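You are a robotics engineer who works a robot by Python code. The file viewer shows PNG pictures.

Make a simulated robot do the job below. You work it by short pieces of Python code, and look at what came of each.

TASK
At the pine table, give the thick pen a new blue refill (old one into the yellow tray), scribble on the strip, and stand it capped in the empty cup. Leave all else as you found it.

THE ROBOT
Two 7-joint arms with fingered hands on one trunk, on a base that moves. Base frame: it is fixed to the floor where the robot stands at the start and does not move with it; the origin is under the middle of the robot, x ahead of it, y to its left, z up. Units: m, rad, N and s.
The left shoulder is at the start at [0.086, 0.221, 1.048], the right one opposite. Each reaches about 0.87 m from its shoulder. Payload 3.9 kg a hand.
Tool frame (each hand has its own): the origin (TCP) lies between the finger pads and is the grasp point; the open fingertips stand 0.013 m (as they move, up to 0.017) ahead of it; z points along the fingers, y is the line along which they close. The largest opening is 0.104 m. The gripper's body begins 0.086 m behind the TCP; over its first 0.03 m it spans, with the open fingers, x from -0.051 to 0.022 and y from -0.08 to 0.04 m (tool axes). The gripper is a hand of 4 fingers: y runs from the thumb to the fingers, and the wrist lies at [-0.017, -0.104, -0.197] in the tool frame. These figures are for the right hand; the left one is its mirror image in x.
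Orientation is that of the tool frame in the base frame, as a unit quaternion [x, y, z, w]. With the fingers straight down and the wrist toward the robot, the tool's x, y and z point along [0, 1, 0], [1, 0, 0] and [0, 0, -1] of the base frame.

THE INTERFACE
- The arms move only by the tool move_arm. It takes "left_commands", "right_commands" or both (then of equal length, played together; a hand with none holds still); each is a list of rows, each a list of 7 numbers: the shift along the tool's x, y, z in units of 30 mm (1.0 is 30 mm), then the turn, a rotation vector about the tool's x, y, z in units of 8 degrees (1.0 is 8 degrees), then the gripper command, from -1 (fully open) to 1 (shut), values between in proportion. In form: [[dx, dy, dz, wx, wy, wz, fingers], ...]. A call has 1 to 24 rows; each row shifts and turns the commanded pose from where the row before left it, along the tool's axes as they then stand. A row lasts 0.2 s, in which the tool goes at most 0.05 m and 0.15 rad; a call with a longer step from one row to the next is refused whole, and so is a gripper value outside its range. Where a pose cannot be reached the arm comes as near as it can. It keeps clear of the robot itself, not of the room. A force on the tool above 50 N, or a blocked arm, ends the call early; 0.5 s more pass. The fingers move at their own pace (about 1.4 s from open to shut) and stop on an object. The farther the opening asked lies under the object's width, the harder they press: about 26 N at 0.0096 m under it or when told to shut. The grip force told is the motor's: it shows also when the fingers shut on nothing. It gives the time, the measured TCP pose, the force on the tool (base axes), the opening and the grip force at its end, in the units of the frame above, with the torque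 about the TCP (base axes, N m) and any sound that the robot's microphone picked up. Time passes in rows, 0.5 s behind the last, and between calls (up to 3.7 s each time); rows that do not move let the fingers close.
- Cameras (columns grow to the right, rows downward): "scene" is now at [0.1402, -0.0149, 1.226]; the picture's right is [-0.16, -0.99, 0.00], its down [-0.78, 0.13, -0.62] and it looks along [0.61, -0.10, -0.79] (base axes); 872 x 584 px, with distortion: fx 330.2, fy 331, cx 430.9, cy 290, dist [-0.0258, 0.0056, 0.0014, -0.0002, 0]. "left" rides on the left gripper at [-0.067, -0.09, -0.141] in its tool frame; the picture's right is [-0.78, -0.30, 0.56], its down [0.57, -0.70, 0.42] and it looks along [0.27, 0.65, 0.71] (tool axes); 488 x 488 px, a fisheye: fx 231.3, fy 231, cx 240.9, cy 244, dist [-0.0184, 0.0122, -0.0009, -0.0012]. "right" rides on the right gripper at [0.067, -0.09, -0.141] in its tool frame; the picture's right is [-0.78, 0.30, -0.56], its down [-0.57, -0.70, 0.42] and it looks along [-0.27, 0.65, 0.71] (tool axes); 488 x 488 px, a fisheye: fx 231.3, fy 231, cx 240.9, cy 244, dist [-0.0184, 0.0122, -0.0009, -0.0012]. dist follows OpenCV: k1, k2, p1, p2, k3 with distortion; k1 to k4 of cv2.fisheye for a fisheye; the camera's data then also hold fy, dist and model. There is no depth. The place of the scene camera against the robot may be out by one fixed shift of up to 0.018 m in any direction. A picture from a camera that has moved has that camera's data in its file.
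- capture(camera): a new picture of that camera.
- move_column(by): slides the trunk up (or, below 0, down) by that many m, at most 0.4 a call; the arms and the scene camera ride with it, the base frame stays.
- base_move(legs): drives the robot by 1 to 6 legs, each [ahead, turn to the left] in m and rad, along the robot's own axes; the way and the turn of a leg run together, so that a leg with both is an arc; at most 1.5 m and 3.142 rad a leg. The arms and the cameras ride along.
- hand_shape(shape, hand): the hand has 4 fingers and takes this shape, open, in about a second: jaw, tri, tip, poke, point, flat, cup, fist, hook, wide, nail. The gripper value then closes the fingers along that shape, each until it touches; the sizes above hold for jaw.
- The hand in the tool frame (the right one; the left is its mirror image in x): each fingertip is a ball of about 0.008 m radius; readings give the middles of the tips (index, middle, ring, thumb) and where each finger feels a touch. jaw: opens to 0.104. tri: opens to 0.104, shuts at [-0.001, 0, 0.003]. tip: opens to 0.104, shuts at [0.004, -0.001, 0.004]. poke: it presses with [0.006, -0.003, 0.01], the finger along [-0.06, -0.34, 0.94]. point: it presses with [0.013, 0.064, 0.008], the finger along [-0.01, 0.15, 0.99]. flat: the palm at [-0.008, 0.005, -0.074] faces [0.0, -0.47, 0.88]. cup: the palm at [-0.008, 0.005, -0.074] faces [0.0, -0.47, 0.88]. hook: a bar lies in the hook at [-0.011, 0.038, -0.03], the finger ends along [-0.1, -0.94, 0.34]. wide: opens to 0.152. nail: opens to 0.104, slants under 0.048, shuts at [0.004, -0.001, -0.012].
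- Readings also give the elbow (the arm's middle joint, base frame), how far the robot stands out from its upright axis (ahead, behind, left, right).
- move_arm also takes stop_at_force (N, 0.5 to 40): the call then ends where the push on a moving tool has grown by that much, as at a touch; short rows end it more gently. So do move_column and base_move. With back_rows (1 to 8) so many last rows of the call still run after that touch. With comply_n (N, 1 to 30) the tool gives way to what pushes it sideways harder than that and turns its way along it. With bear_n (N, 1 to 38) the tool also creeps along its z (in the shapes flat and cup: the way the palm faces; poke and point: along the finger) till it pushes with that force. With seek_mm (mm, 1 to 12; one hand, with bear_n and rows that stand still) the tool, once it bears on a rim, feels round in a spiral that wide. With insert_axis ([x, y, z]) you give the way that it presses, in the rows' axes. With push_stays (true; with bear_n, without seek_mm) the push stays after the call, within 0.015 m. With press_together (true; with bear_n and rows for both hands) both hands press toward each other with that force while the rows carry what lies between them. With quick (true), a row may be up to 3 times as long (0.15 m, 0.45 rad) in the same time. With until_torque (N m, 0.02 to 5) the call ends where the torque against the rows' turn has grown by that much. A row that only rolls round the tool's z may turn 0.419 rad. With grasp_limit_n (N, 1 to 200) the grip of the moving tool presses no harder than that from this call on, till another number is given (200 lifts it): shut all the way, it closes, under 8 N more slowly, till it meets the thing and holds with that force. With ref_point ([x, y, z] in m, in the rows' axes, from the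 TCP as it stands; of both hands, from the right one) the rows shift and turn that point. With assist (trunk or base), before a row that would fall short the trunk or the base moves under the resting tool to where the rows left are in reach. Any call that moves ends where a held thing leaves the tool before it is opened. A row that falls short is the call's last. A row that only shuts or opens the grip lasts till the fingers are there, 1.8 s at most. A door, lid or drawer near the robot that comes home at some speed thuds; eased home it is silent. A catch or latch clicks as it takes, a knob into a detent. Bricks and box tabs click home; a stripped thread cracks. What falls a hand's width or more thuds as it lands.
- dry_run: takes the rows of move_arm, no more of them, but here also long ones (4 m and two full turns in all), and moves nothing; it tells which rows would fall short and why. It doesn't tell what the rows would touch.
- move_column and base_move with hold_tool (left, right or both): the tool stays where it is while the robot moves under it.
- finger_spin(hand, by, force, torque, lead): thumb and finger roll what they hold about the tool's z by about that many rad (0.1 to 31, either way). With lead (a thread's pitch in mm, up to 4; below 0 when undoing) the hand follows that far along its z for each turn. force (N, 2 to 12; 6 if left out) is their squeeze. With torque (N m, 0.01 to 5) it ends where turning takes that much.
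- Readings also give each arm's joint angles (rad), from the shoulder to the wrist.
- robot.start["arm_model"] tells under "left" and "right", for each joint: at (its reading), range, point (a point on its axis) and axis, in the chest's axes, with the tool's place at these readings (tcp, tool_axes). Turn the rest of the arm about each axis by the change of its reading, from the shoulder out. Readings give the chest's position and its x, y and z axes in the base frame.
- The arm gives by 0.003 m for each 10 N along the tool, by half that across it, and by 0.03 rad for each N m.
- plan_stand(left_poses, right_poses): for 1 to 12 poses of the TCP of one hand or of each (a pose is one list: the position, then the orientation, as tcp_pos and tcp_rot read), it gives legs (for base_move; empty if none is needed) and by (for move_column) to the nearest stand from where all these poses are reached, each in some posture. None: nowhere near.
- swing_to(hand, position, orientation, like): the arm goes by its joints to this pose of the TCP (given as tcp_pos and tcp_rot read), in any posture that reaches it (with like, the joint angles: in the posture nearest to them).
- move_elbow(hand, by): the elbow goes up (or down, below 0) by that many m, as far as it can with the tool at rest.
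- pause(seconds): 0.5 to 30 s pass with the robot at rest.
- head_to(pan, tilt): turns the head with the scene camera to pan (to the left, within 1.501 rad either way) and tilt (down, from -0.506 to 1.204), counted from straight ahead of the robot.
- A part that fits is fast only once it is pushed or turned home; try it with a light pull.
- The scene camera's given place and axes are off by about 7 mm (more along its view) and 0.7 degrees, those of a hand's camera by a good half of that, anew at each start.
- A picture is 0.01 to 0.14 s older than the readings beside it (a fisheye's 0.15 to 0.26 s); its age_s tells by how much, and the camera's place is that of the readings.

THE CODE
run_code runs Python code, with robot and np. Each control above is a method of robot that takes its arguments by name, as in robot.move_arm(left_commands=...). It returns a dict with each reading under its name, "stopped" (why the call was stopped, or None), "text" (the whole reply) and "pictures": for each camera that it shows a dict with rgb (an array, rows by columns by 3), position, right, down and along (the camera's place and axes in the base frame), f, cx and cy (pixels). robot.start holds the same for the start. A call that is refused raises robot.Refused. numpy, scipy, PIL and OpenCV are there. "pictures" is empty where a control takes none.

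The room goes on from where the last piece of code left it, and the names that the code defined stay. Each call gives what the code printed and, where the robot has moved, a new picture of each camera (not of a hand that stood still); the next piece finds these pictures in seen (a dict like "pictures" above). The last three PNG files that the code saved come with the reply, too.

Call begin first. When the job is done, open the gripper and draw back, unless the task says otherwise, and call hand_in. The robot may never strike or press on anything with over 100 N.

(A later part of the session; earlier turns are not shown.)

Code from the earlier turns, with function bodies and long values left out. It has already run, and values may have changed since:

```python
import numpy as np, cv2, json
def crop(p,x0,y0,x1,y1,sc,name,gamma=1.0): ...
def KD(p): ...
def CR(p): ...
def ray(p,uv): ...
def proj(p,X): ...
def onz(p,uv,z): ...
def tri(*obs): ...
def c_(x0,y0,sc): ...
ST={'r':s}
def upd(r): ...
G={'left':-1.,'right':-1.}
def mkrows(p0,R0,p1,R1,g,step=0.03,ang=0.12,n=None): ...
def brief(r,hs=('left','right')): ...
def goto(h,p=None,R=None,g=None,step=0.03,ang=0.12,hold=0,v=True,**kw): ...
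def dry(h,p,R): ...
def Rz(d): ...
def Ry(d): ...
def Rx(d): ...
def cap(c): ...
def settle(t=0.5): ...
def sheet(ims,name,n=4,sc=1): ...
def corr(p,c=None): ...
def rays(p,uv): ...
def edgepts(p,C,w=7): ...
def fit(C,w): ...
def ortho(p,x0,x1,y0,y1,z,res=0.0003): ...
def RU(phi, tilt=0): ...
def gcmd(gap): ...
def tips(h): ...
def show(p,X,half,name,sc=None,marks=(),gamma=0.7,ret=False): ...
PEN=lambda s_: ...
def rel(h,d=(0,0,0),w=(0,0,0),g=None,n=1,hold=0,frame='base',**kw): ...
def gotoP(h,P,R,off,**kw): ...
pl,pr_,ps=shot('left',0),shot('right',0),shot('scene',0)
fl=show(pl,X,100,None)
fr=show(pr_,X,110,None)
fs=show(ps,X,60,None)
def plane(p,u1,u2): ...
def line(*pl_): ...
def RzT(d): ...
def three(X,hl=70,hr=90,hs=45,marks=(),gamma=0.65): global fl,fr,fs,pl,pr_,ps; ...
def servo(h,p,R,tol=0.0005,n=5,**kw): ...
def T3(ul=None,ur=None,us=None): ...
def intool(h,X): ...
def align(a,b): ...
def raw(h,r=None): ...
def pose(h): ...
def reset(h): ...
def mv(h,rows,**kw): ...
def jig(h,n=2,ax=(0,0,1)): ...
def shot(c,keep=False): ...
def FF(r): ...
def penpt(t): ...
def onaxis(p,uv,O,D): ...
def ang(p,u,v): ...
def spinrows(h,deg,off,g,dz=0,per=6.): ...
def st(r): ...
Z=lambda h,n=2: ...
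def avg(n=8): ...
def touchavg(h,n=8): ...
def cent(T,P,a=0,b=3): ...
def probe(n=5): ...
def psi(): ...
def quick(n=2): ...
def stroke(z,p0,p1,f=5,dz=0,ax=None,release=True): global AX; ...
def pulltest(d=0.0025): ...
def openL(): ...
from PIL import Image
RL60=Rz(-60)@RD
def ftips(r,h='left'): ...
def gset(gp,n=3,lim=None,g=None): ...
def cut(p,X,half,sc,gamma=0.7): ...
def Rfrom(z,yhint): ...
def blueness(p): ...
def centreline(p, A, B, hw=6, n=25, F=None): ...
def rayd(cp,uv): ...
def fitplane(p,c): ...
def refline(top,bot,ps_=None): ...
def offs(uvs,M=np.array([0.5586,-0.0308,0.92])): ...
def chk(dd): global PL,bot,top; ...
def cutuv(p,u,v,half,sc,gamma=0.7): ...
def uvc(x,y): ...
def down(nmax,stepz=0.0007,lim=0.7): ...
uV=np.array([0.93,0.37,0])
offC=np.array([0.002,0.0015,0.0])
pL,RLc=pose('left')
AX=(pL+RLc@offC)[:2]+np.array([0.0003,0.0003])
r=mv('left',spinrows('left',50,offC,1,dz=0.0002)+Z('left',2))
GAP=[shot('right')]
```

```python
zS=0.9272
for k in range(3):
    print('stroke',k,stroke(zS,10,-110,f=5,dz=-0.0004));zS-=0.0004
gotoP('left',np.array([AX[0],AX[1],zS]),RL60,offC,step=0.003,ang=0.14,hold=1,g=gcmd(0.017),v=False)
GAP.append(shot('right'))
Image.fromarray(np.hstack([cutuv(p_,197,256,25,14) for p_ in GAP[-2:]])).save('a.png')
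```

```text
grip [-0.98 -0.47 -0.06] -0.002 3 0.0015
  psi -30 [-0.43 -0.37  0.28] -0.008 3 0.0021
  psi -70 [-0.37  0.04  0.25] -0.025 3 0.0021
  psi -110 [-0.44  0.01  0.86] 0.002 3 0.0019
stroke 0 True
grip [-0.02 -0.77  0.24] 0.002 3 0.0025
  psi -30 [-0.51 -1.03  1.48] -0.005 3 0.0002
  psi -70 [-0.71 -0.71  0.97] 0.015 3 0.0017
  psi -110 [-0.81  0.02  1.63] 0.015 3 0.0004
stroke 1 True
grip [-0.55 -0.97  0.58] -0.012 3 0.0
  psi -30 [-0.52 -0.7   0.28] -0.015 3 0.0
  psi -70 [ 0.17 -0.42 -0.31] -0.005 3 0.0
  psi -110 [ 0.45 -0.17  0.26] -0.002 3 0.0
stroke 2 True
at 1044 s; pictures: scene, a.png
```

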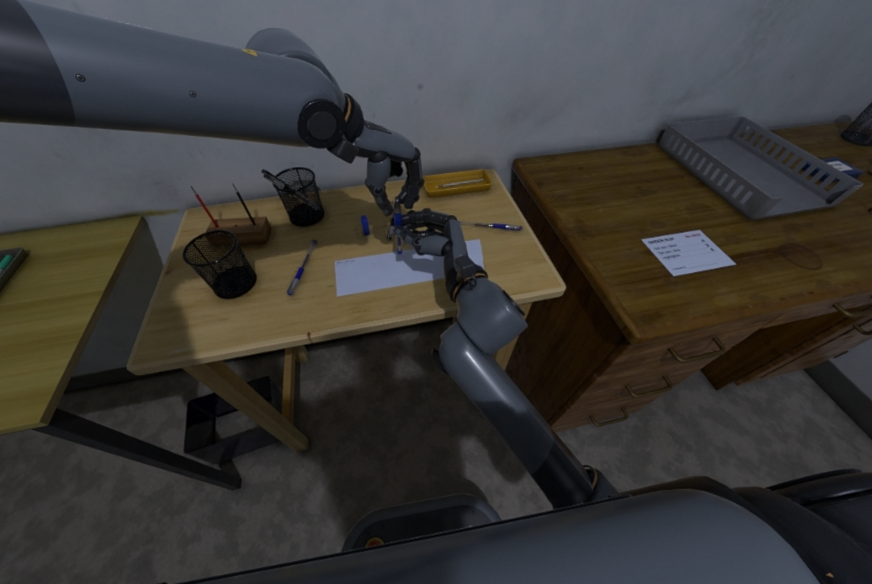

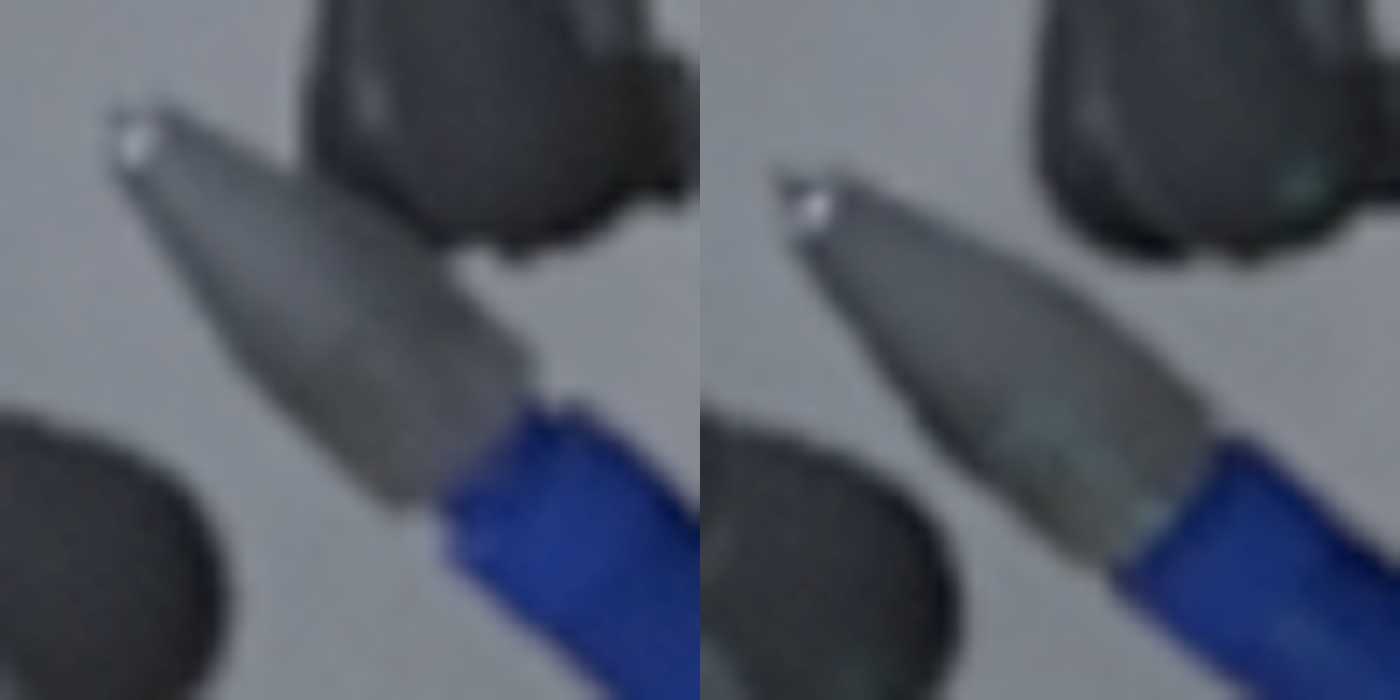

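```python
def aside():
    p,Rr=pose('left')
    goto('left',np.array([p[0],p[1],0.975]),RL60,step=0.015,v=False)
    goto('left',np.array([0.56,0.10,0.975]),RL60,step=0.03,v=False)
    goto('left',np.array([0.57,0.10,0.86]),RL60,step=0.03,hold=2,v=False)
aside();jig('left',2)
three(np.array([0.558,-0.031,0.875]),hl=80,hr=85,hs=42)
```

```text
at 1051 s; pictures: scene, left, a.png, b.png, c.png
```

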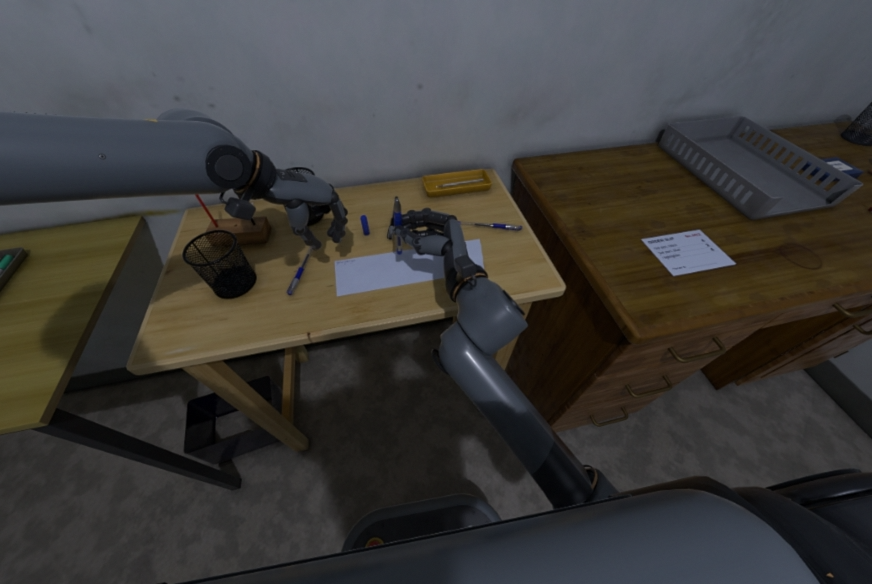

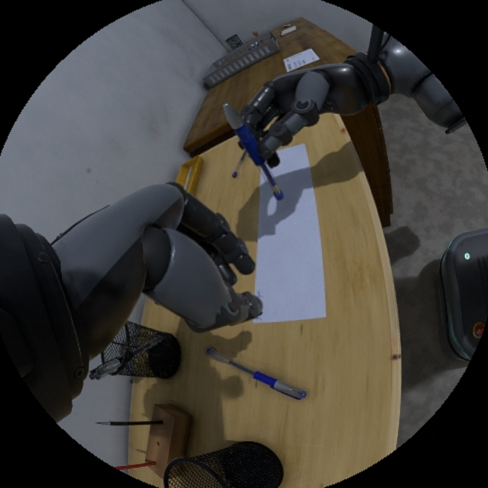

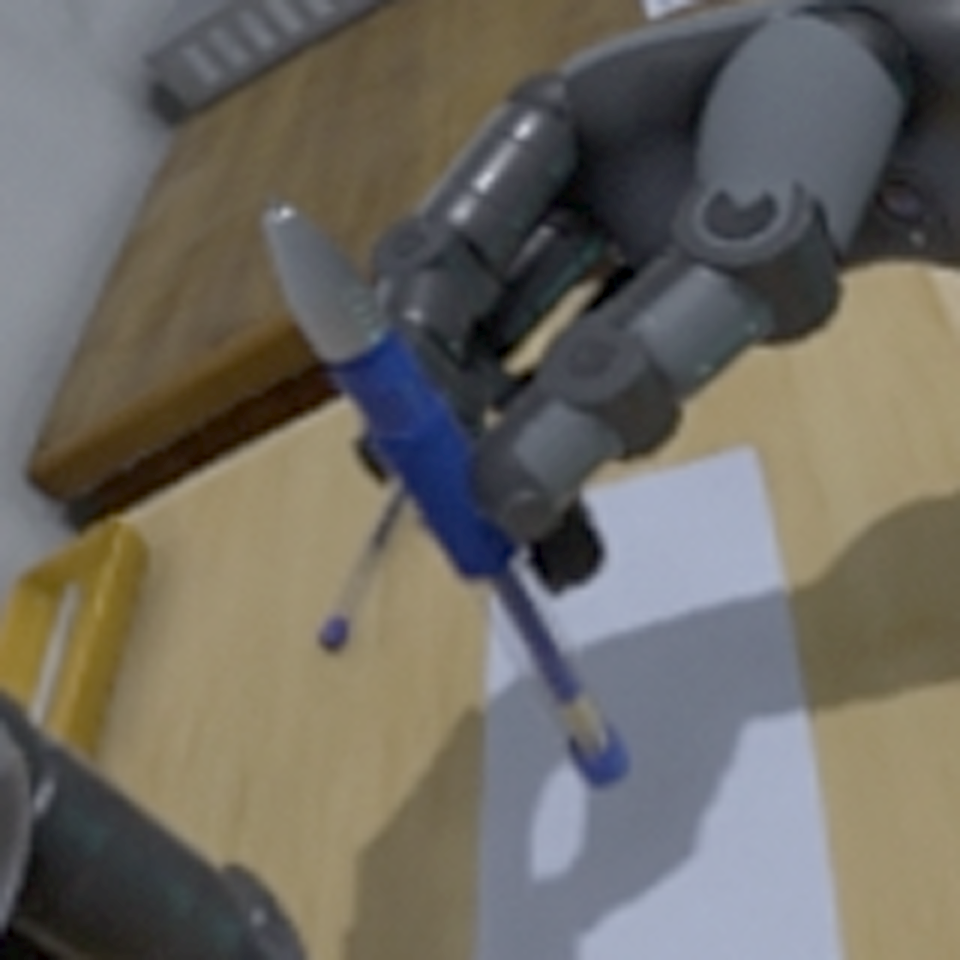

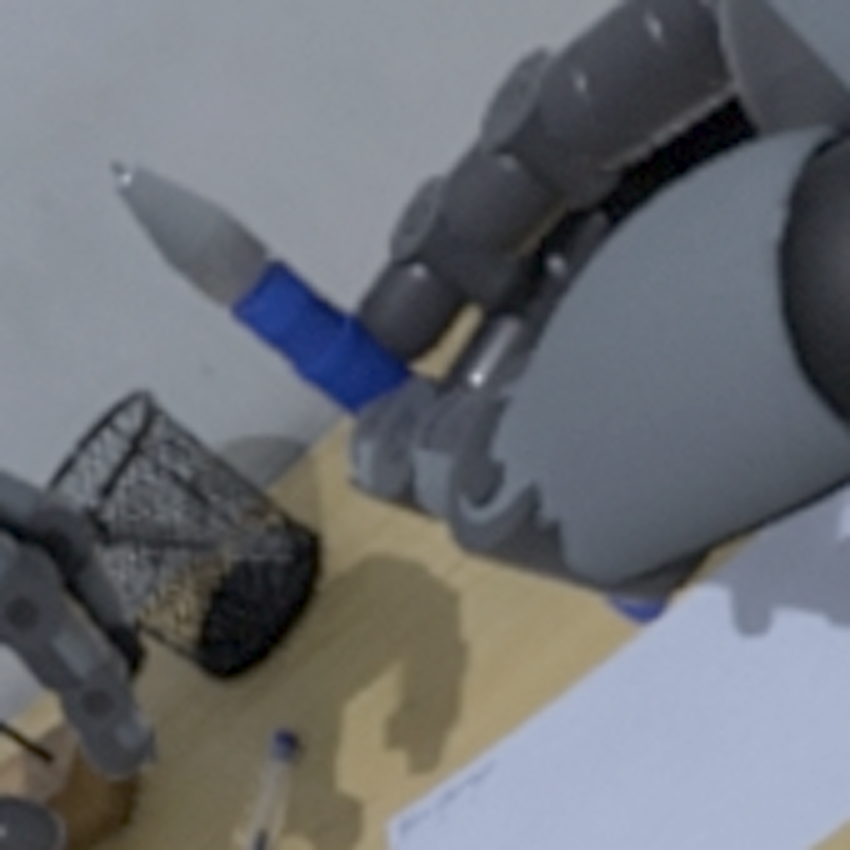

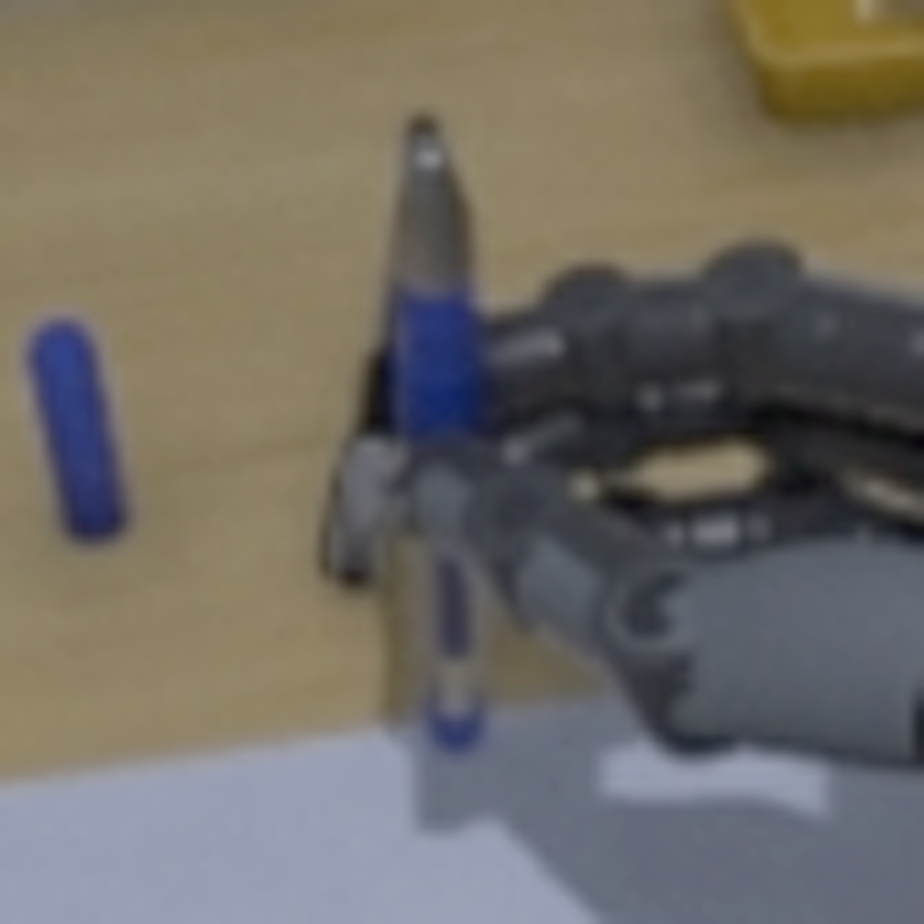

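```python
tp=T3((282,213),(124,176),(428,155));sl=T3((362,345),(256,290),(436,288));pg=T3((600,760),None,(455,722))
print(tp,sl,pg)
P_=[fitplane(pl,[fl(282,213),fl(600,760)]*2),fitplane(ps,[fs(428,155),fs(455,722)]*2),fitplane(pr_,[fr(124,176),fr(340,360),fr(640,592)]*2)]
N=np.array([n for O,n in P_]);dB=np.linalg.svd(N)[2][-1];dB*=np.sign(dB[2]);print(N.round(3),dB,N@dB)
pR,RRc=pose('right');print('penD',RRc.T@dB,'sleeve',RRc.T@(sl[0]-pR))
touchavg('right',5);
```

```text
(array([ 0.5553, -0.0298,  0.9351]), array([1.4, 2. , 0.7])) (array([ 0.5585, -0.0291,  0.9093]), array([0.7, 1.2, 0.5])) (array([ 0.5697, -0.0253,  0.8087]), array([0.5, 0.5]))
[[-0.912 -0.392 -0.118]
 [ 0.068  0.997  0.039]
 [ 0.377 -0.926  0.012]] [-0.1138 -0.0319  0.993 ] [-0.0005 -0.0012 -0.0011]
penD [ 0.9843 -0.0054 -0.1763] sleeve [0.0292 0.0014 0.0032]
touch [5 5 0 5] [[8.2, 6.3, 4.9], [-10.9, 5.6, 7.3], [0.0, 0.0, 0.0], [-0.0, -4.0, 3.6]] 
tips [[8.1, 11.2, 2.5], [-11.3, 9.8, 3.8], [-30.0, 2.4, -2.0], [0.0, -9.2, 2.4]] F [-0.05 -0.03 -0.32] gap 0.0045 26.5
at 1053 s; pictures: scene
```

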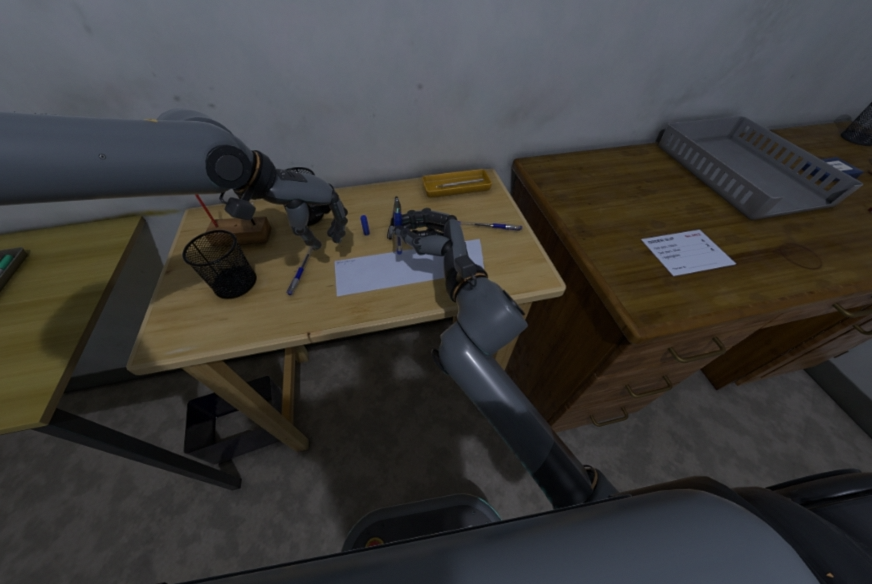

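```python
penD=RRc.T@dB;S0=sl[0].copy();slT=RRc.T@(S0-pR)
Rn=align(dB,np.array([0,0,1.]))@RRc
pr0=pr_
gotoP('right',S0,Rn,slT,step=0.003,ang=0.02,hold=2,v=False)
jig('right',1)
goto('left',np.array([0.56,0.10,0.975]),RL60,step=0.03,v=False)
gotoP('left',np.array([0.5600,-0.0290,0.975]),RL60,offC,step=0.03,hold=1,g=gcmd(0.022),v=False)
r=gotoP('left',np.array([0.5600,-0.0290,0.9235]),RL60,offC,step=0.008,hold=2,stop_at_force=1.5,v=False);print(r['stopped'])
three(np.array([0.558,-0.030,0.922]),hl=30,hr=34,hs=20)
Image.fromarray(np.hstack([cutuv(p_,205,268,35,10) for p_ in (pr0,pr_)])).save('c.png')
print(ST['r']['right_touch'],ftips(ST['r']),pose('left')[0])
```

```text
None
[[0.0079, 0.006, 0.0046], [-0.0104, 0.0059, 0.0076], None, [0.0004, -0.0035, 0.0057]] [[-0.0082  0.0189  0.0038]
 [ 0.011   0.0186  0.0042]
 [ 0.0304 -0.0068 -0.0539]
 [-0.0005 -0.0185  0.0033]] [ 0.5577 -0.0292  0.9237]
at 1061 s; pictures: scene, right, left, a.png, b.png, c.png
```

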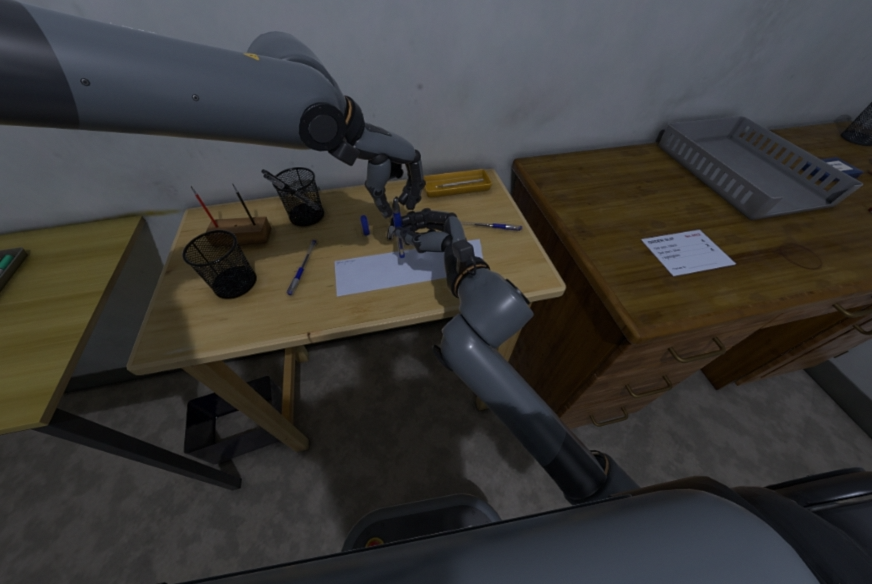

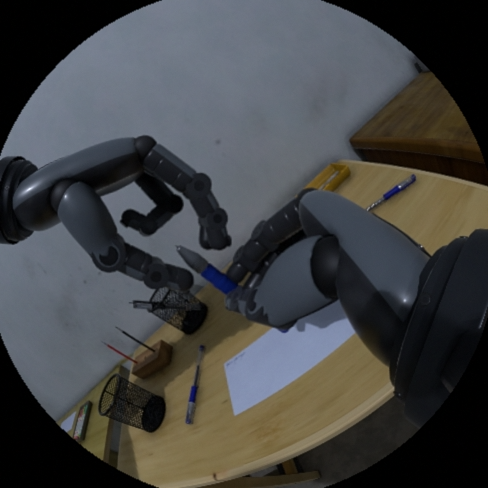

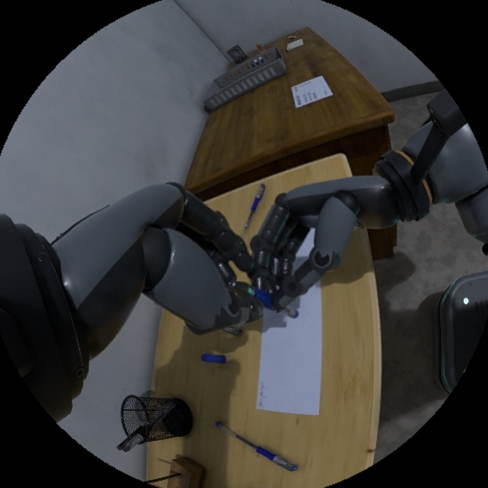

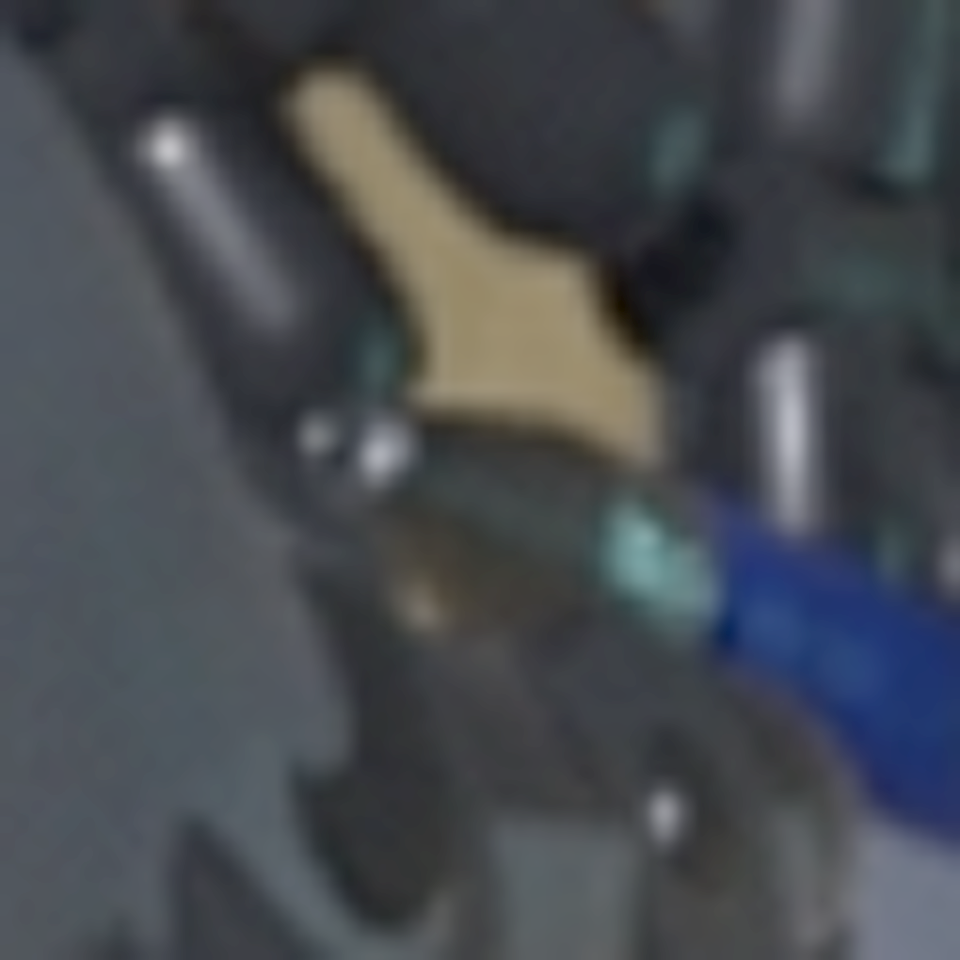

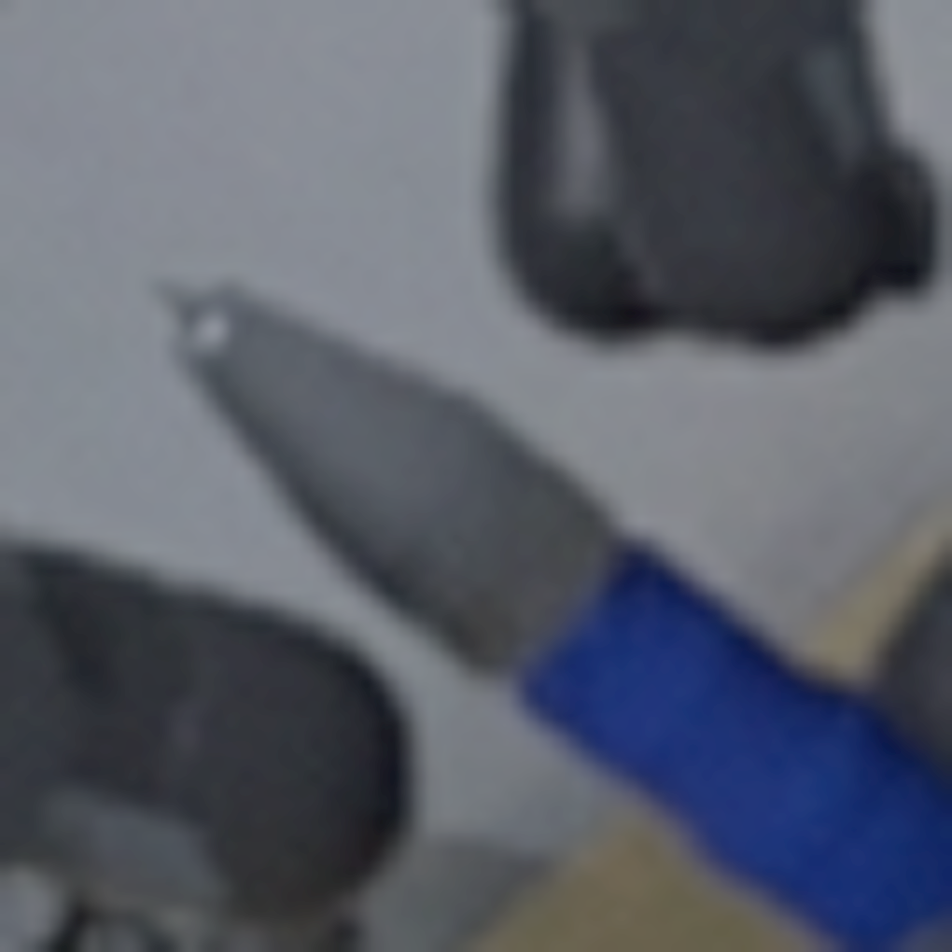

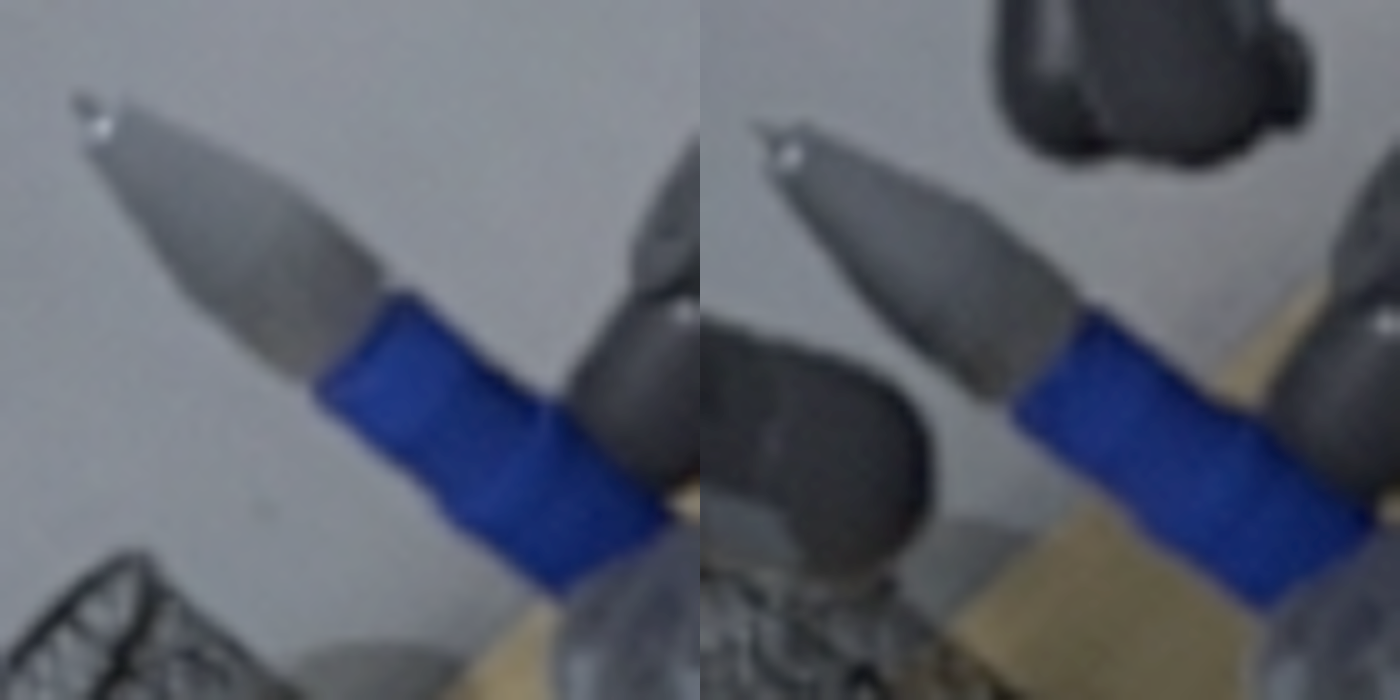

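```python
ct=T3((350,448),(203,325));pL,RLc=pose('left');e=RLc.T@(ct[0]-pL);print(ct,e)
dd=e-np.array([-0.0006,0.0026,-0.0118]);dd[1]-=0.0005;print(dd)
assert np.abs(dd).max()<0.008
rows=[[dd[0]/0.03,dd[1]/0.03,dd[2]/0.03,0,0,0,gcmd(0.017)]]+[[0,0,0,0,0,0,gcmd(0.017)]]+[[0,0,0,0,0,0,1]]*5
r=mv('left',rows,grasp_limit_n=7);G['left']=1
brief(r)
three(np.array([0.558,-0.030,0.91]),hl=40,hr=50,hs=30)
```

```text
(array([ 0.5547, -0.027 ,  0.9384]), array([0.9, 0.9])) [-0.0015 -0.0034 -0.0147]
[-0.0009 -0.0065 -0.0029]
left p [ 0.5541 -0.0244  0.927 ] q [0.966, 0.26, -0.001, 0.0] F [0.5, 0.0, -0.5] T [0.0, 0.03, 0.0] gap 0.0027 gf 4.6
right p [ 0.5534 -0.0345  0.8809] q [0.678, 0.356, 0.567, -0.301] F [-0.8, 1.2, 0.1] T [0.02, -0.02, 0.05] gap 0.0043 gf 26.4
  > left_mean force: [0.61, -0.43, 0.13]
  > left_touch: [[-0.0026, 0.0047, 0.0037], [0.0071, 0.0062, 0.0051], -, [0.0009, -0.0027, 0.0045]]
  > right_mean force: [-0.83, 0.48, -0.23]
  > right_touch: [[0.0084, 0.0051, 0.005], [-0.0117, 0.0063, 0.0083], -, [0.0004, -0.0049, 0.0054]]
  > left joints allow a turn about the tool's z of: [2.094, -2.269]
at 1064 s; pictures: scene, left, a.png, b.png, c.png
```

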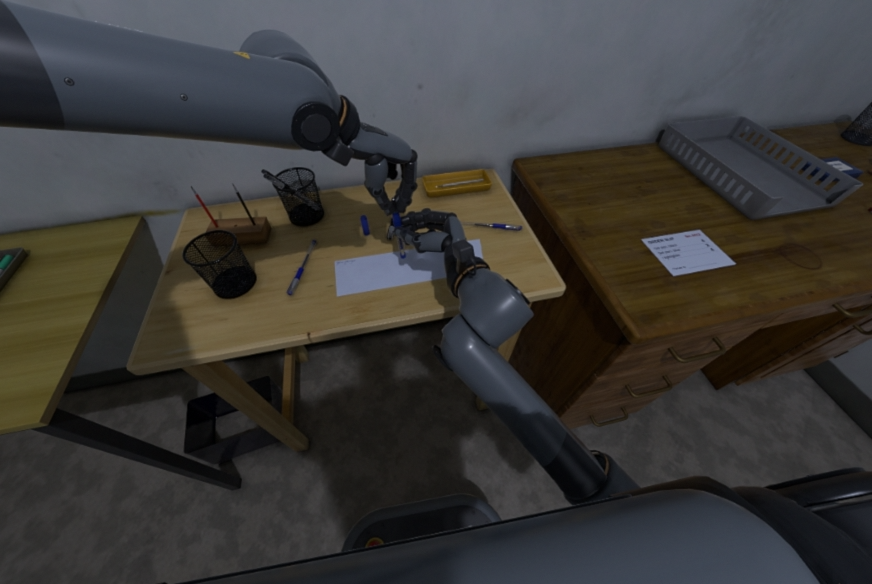

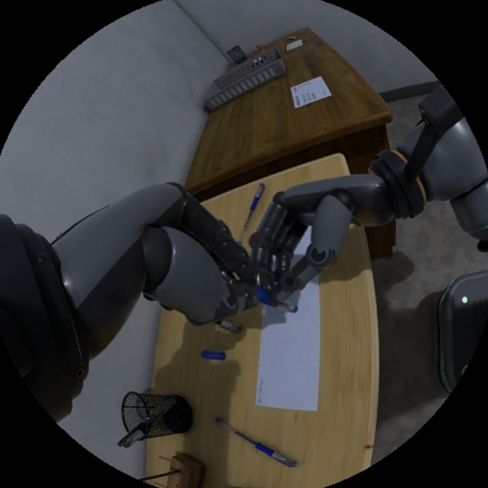

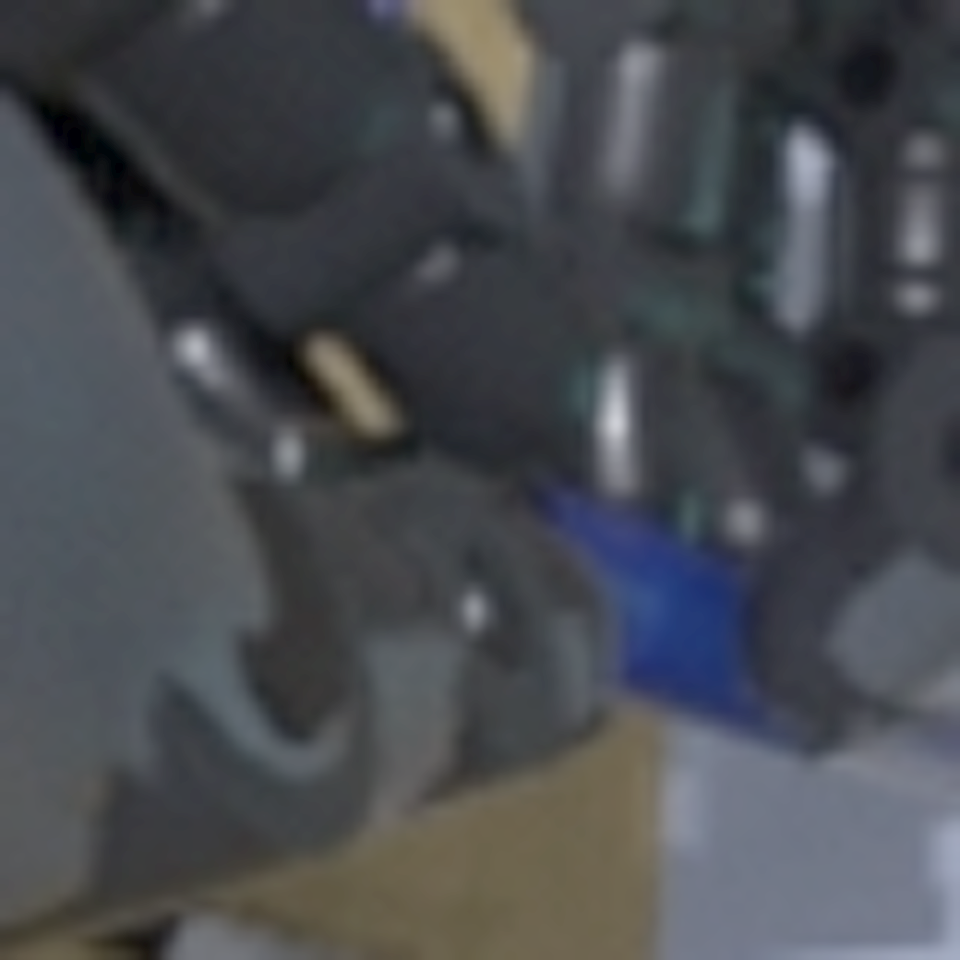

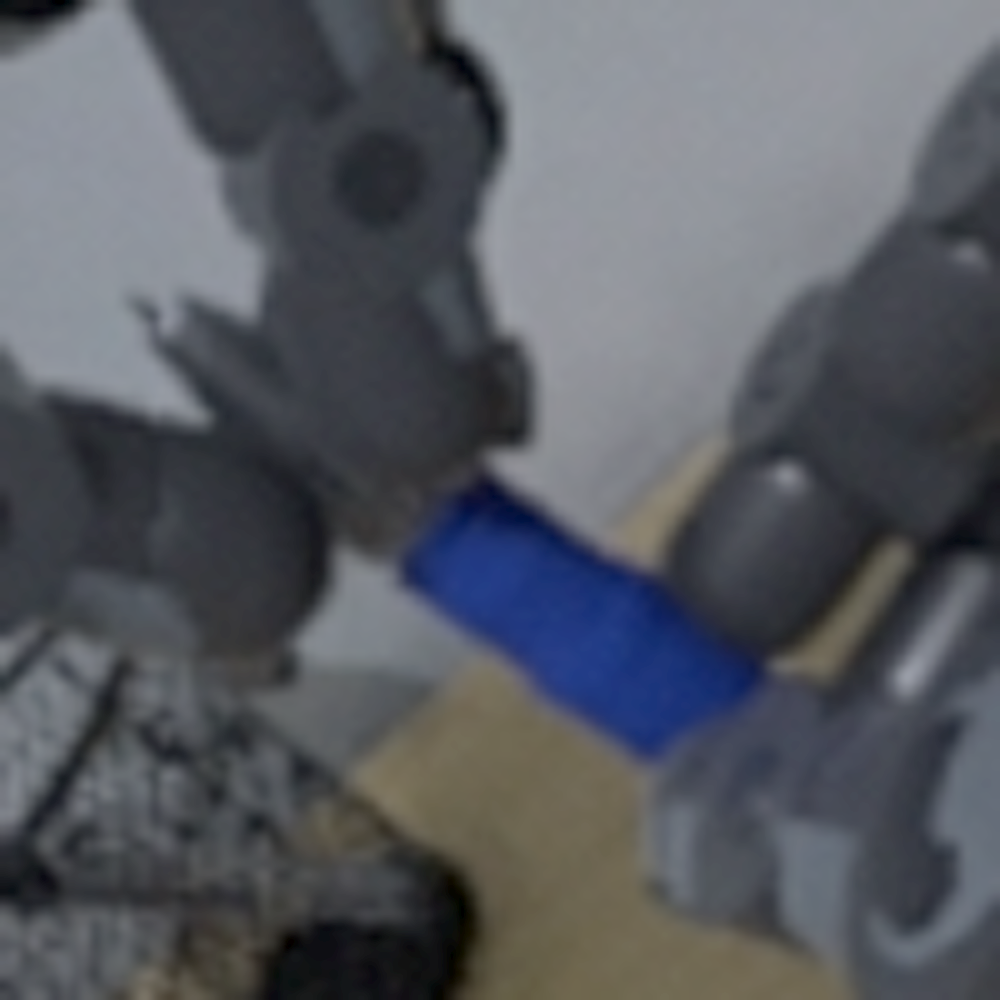

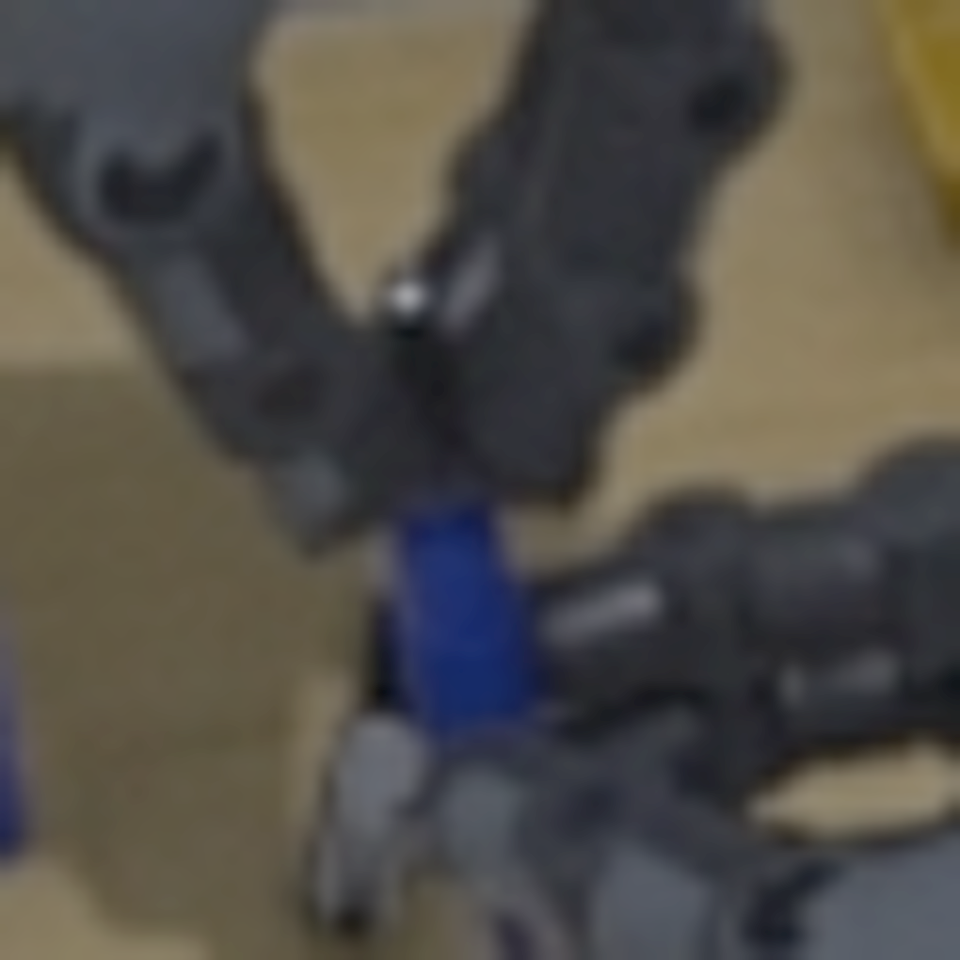

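```python
print(quick(1),ST['r']['left_grip_force'])
rows=[[0,0,0,0,0,0,gcmd(x)] for x in (0.004,0.004,0.008,0.008,0.012,0.012,0.018,0.024,0.03,0.03,0.03)]
r=mv('right',rows);G['right']=gcmd(0.03);brief(r)
r=settle(1.0)
three(np.array([0.556,-0.026,0.875]),hl=55,hr=85,hs=42)
```

```text
(array([ 1.23 , -0.605, -0.03 ]), np.float64(0.025), 3) 4.9
left p [ 0.5539 -0.0243  0.9271] q [0.966, 0.26, -0.002, 0.0] F [0.3, -0.3, -0.1] T [0.03, -0.01, 0.0] gap 0.0024 gf 5.1
right p [ 0.5536 -0.0347  0.8809] q [0.678, 0.356, 0.567, -0.301] F [-0.4, 0.4, -0.2] T [0.01, -0.01, 0.04] gap 0.0291 gf 0.1
  > left_mean force: [0.14, -0.23, -0.05]
  > left_touch: [[-0.0009, 0.0051, 0.0054], [0.0064, 0.0058, 0.0043], -, [0.001, -0.0026, 0.0043]]
  > right_mean force: [-0.26, 0.15, 0.08]
  > right joints allow a turn about the tool's z of: [1.222, -5.76]
at 1068 s; pictures: scene, right, a.png, b.png, c.png
```

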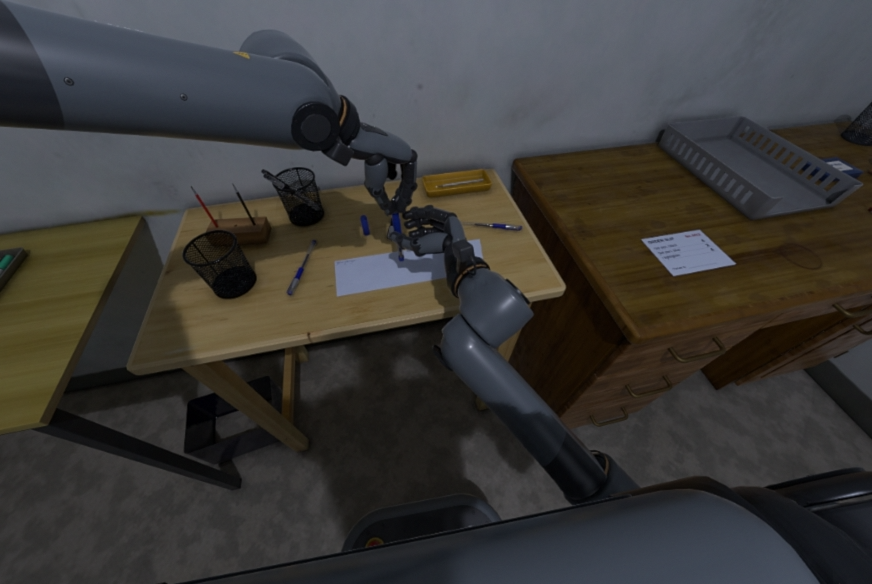

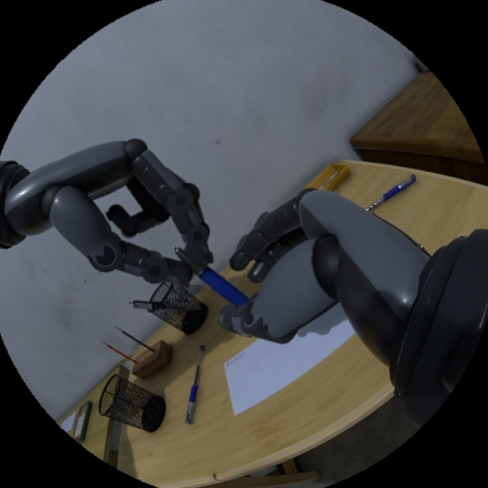

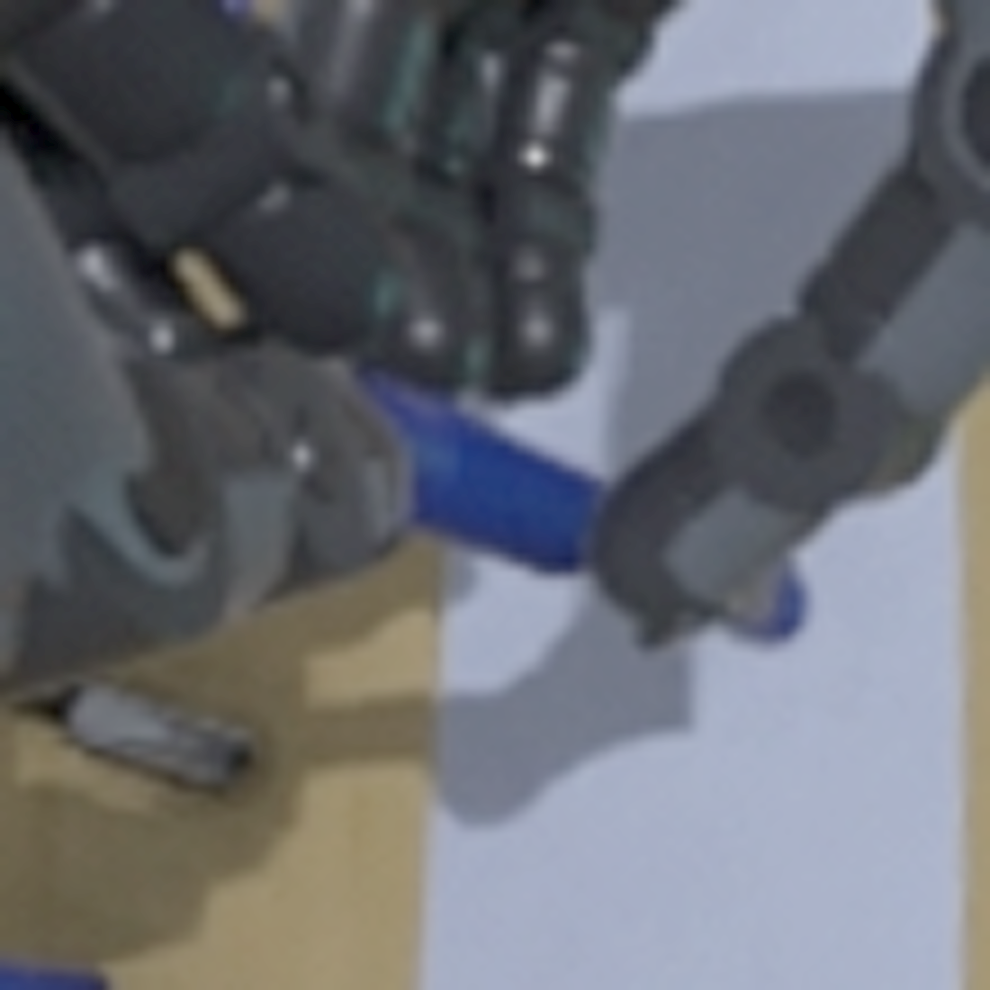

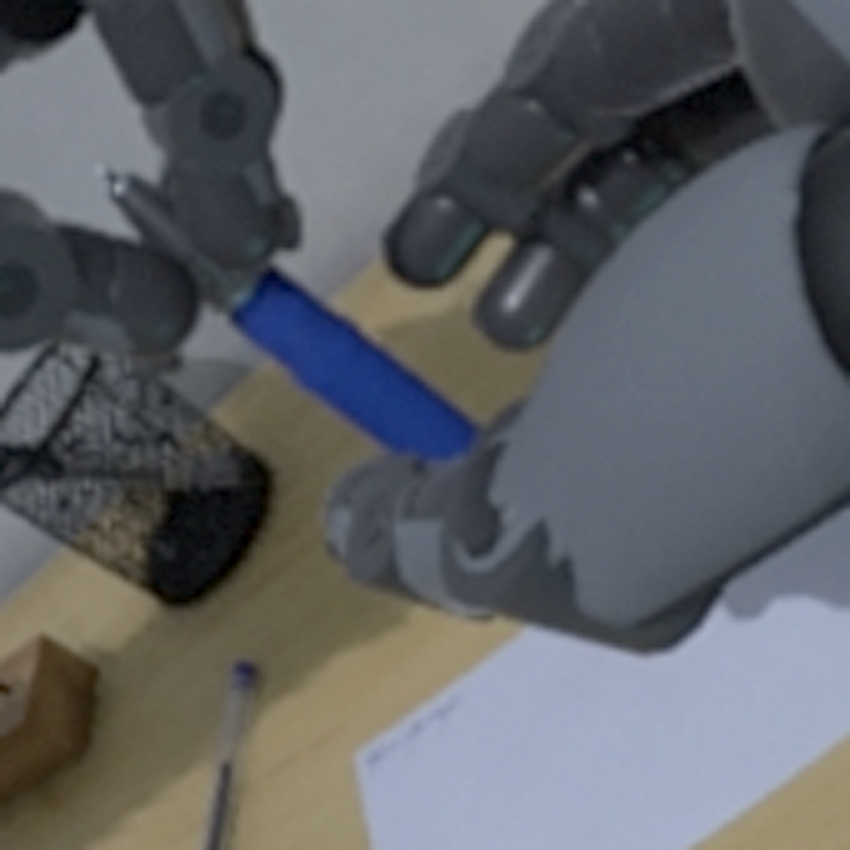

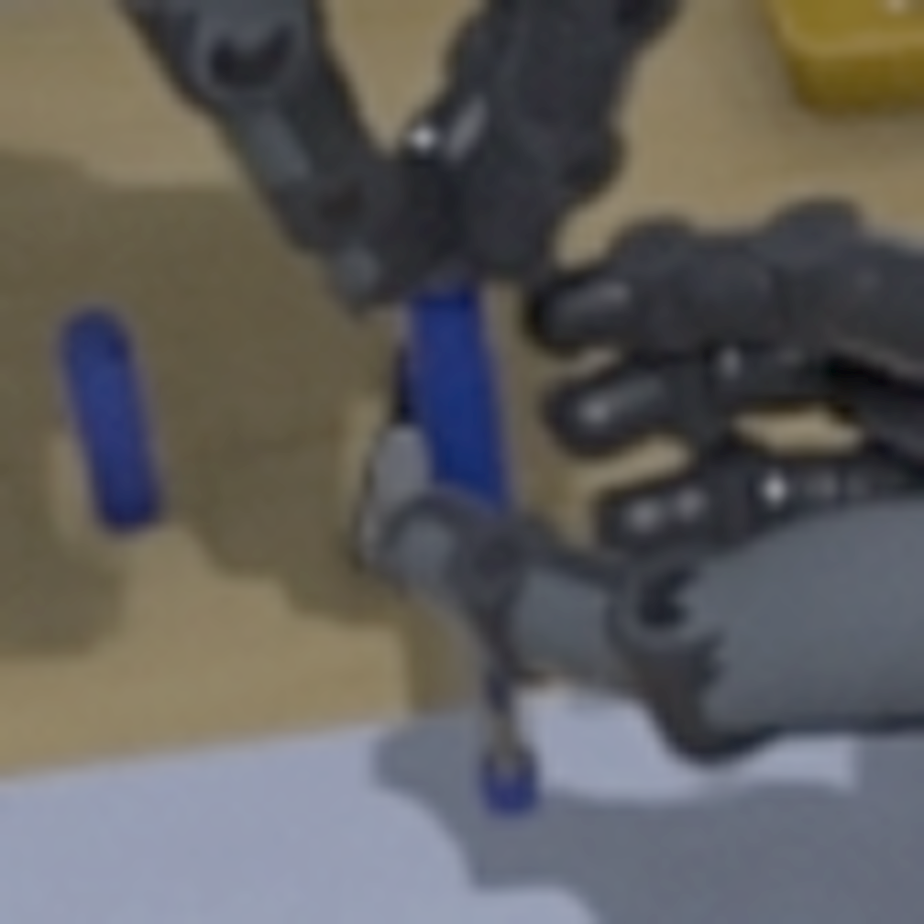

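```python
P_=[fitplane(pl,[fl(160,335),fl(560,523),fl(768,600)]*2),fitplane(ps,[fs(423,137),fs(508,782)]*2),fitplane(pr_,[fr(117,183),fr(255,298),fr(420,420)]*2)]
N=np.array([n for O,n in P_]);dB=np.linalg.svd(N)[2][-1];dB*=np.sign(dB[2]);print(N.round(3),dB,N@dB)
tp=T3((160,335),(117,183),(423,137));print(tp,T3((160,335),(117,183)),T3((768,600),None,(508,782)))
S0=tp[0]-dB*0.027
pR,RRc=pose('right');print('now penD',RRc.T@dB,'sleeve',RRc.T@(S0-pR))
# finger balls as the cameras see them
bi=T3(None,(433,240),(563,315));bm=T3((425,330),(522,305),(585,410));bt=T3((660,545),(385,515),(425,540))
for b in (bi,bm,bt):print(RRc.T@(b[0]-pR),b[1])
print(ftips(ST['r'],'right'))
```

```text
[[ 0.386  0.922 -0.037]
 [ 0.011  1.    -0.023]
 [ 0.404 -0.914  0.019]] [0.0219 0.028  0.9994] [-0.0028  0.0049  0.0026]
(array([ 0.5543, -0.0246,  0.9381]), array([1. , 1.9, 0.9])) (array([ 0.5545, -0.0247,  0.9384]), array([1.4, 1.4])) (array([ 0.549 , -0.0271,  0.8133]), array([0., 0.]))
now penD [ 0.9901 -0.0026 -0.1405] sleeve [ 0.0307 -0.0048  0.003 ]
[0.0087 0.0231 0.0028] [1.7 1.7]
[-0.0095  0.0214  0.0016] [0.9 1.6 1.5]
[-0.0005 -0.0234  0.0034] [0.6 0.9 1.1]
[[ 0.0086  0.0222  0.0032]
 [-0.0111  0.0229  0.0044]
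 [-0.0319  0.0231  0.0004]
 [-0.0012 -0.0241  0.003 ]]
at 1068 s; pictures: none, as the robot has not moved
```

```python
pDs=np.array([0.996,0.07,0.048]);pDs/=np.linalg.norm(pDs)
Rn=RRc@align(pDs,RRc.T@dB)
slT=np.array([0.030,0.0018,0.0035])
gotoP('right',S0,Rn,slT,step=0.003,ang=0.04,hold=2,v=False)
r=mv('right',[[0,0,0,0,0,0,gcmd(0.02)]]*3);G['right']=gcmd(0.02);brief(r)
three(np.array([0.554,-0.026,0.875]),hl=45,hr=60,hs=42)
```

```text
left p [ 0.5541 -0.0241  0.9272] q [0.966, 0.26, -0.002, 0.0] F [-0.9, -0.5, 0.3] T [0.03, -0.01, 0.03] gap 0.0005 gf 4.9
right p [ 0.5519 -0.0281  0.881 ] q [0.613, 0.347, 0.639, -0.31] F [0.4, 0.3, 0.4] T [-0.02, 0.01, -0.02] gap 0.0219 gf 0.1
  > left_mean force: [-0.15, -0.19, -0.12]
  > left_touch: [[-0.0022, 0.0045, 0.0053], [0.0069, 0.0057, 0.0048], -, [0.0007, -0.0031, 0.0036]]
  > right_mean force: [0.15, 0.11, 0.26]
  > right joints allow a turn about the tool's z of: [2.094, -0.349]
at 1071 s; pictures: scene, right, a.png, b.png, c.png
```

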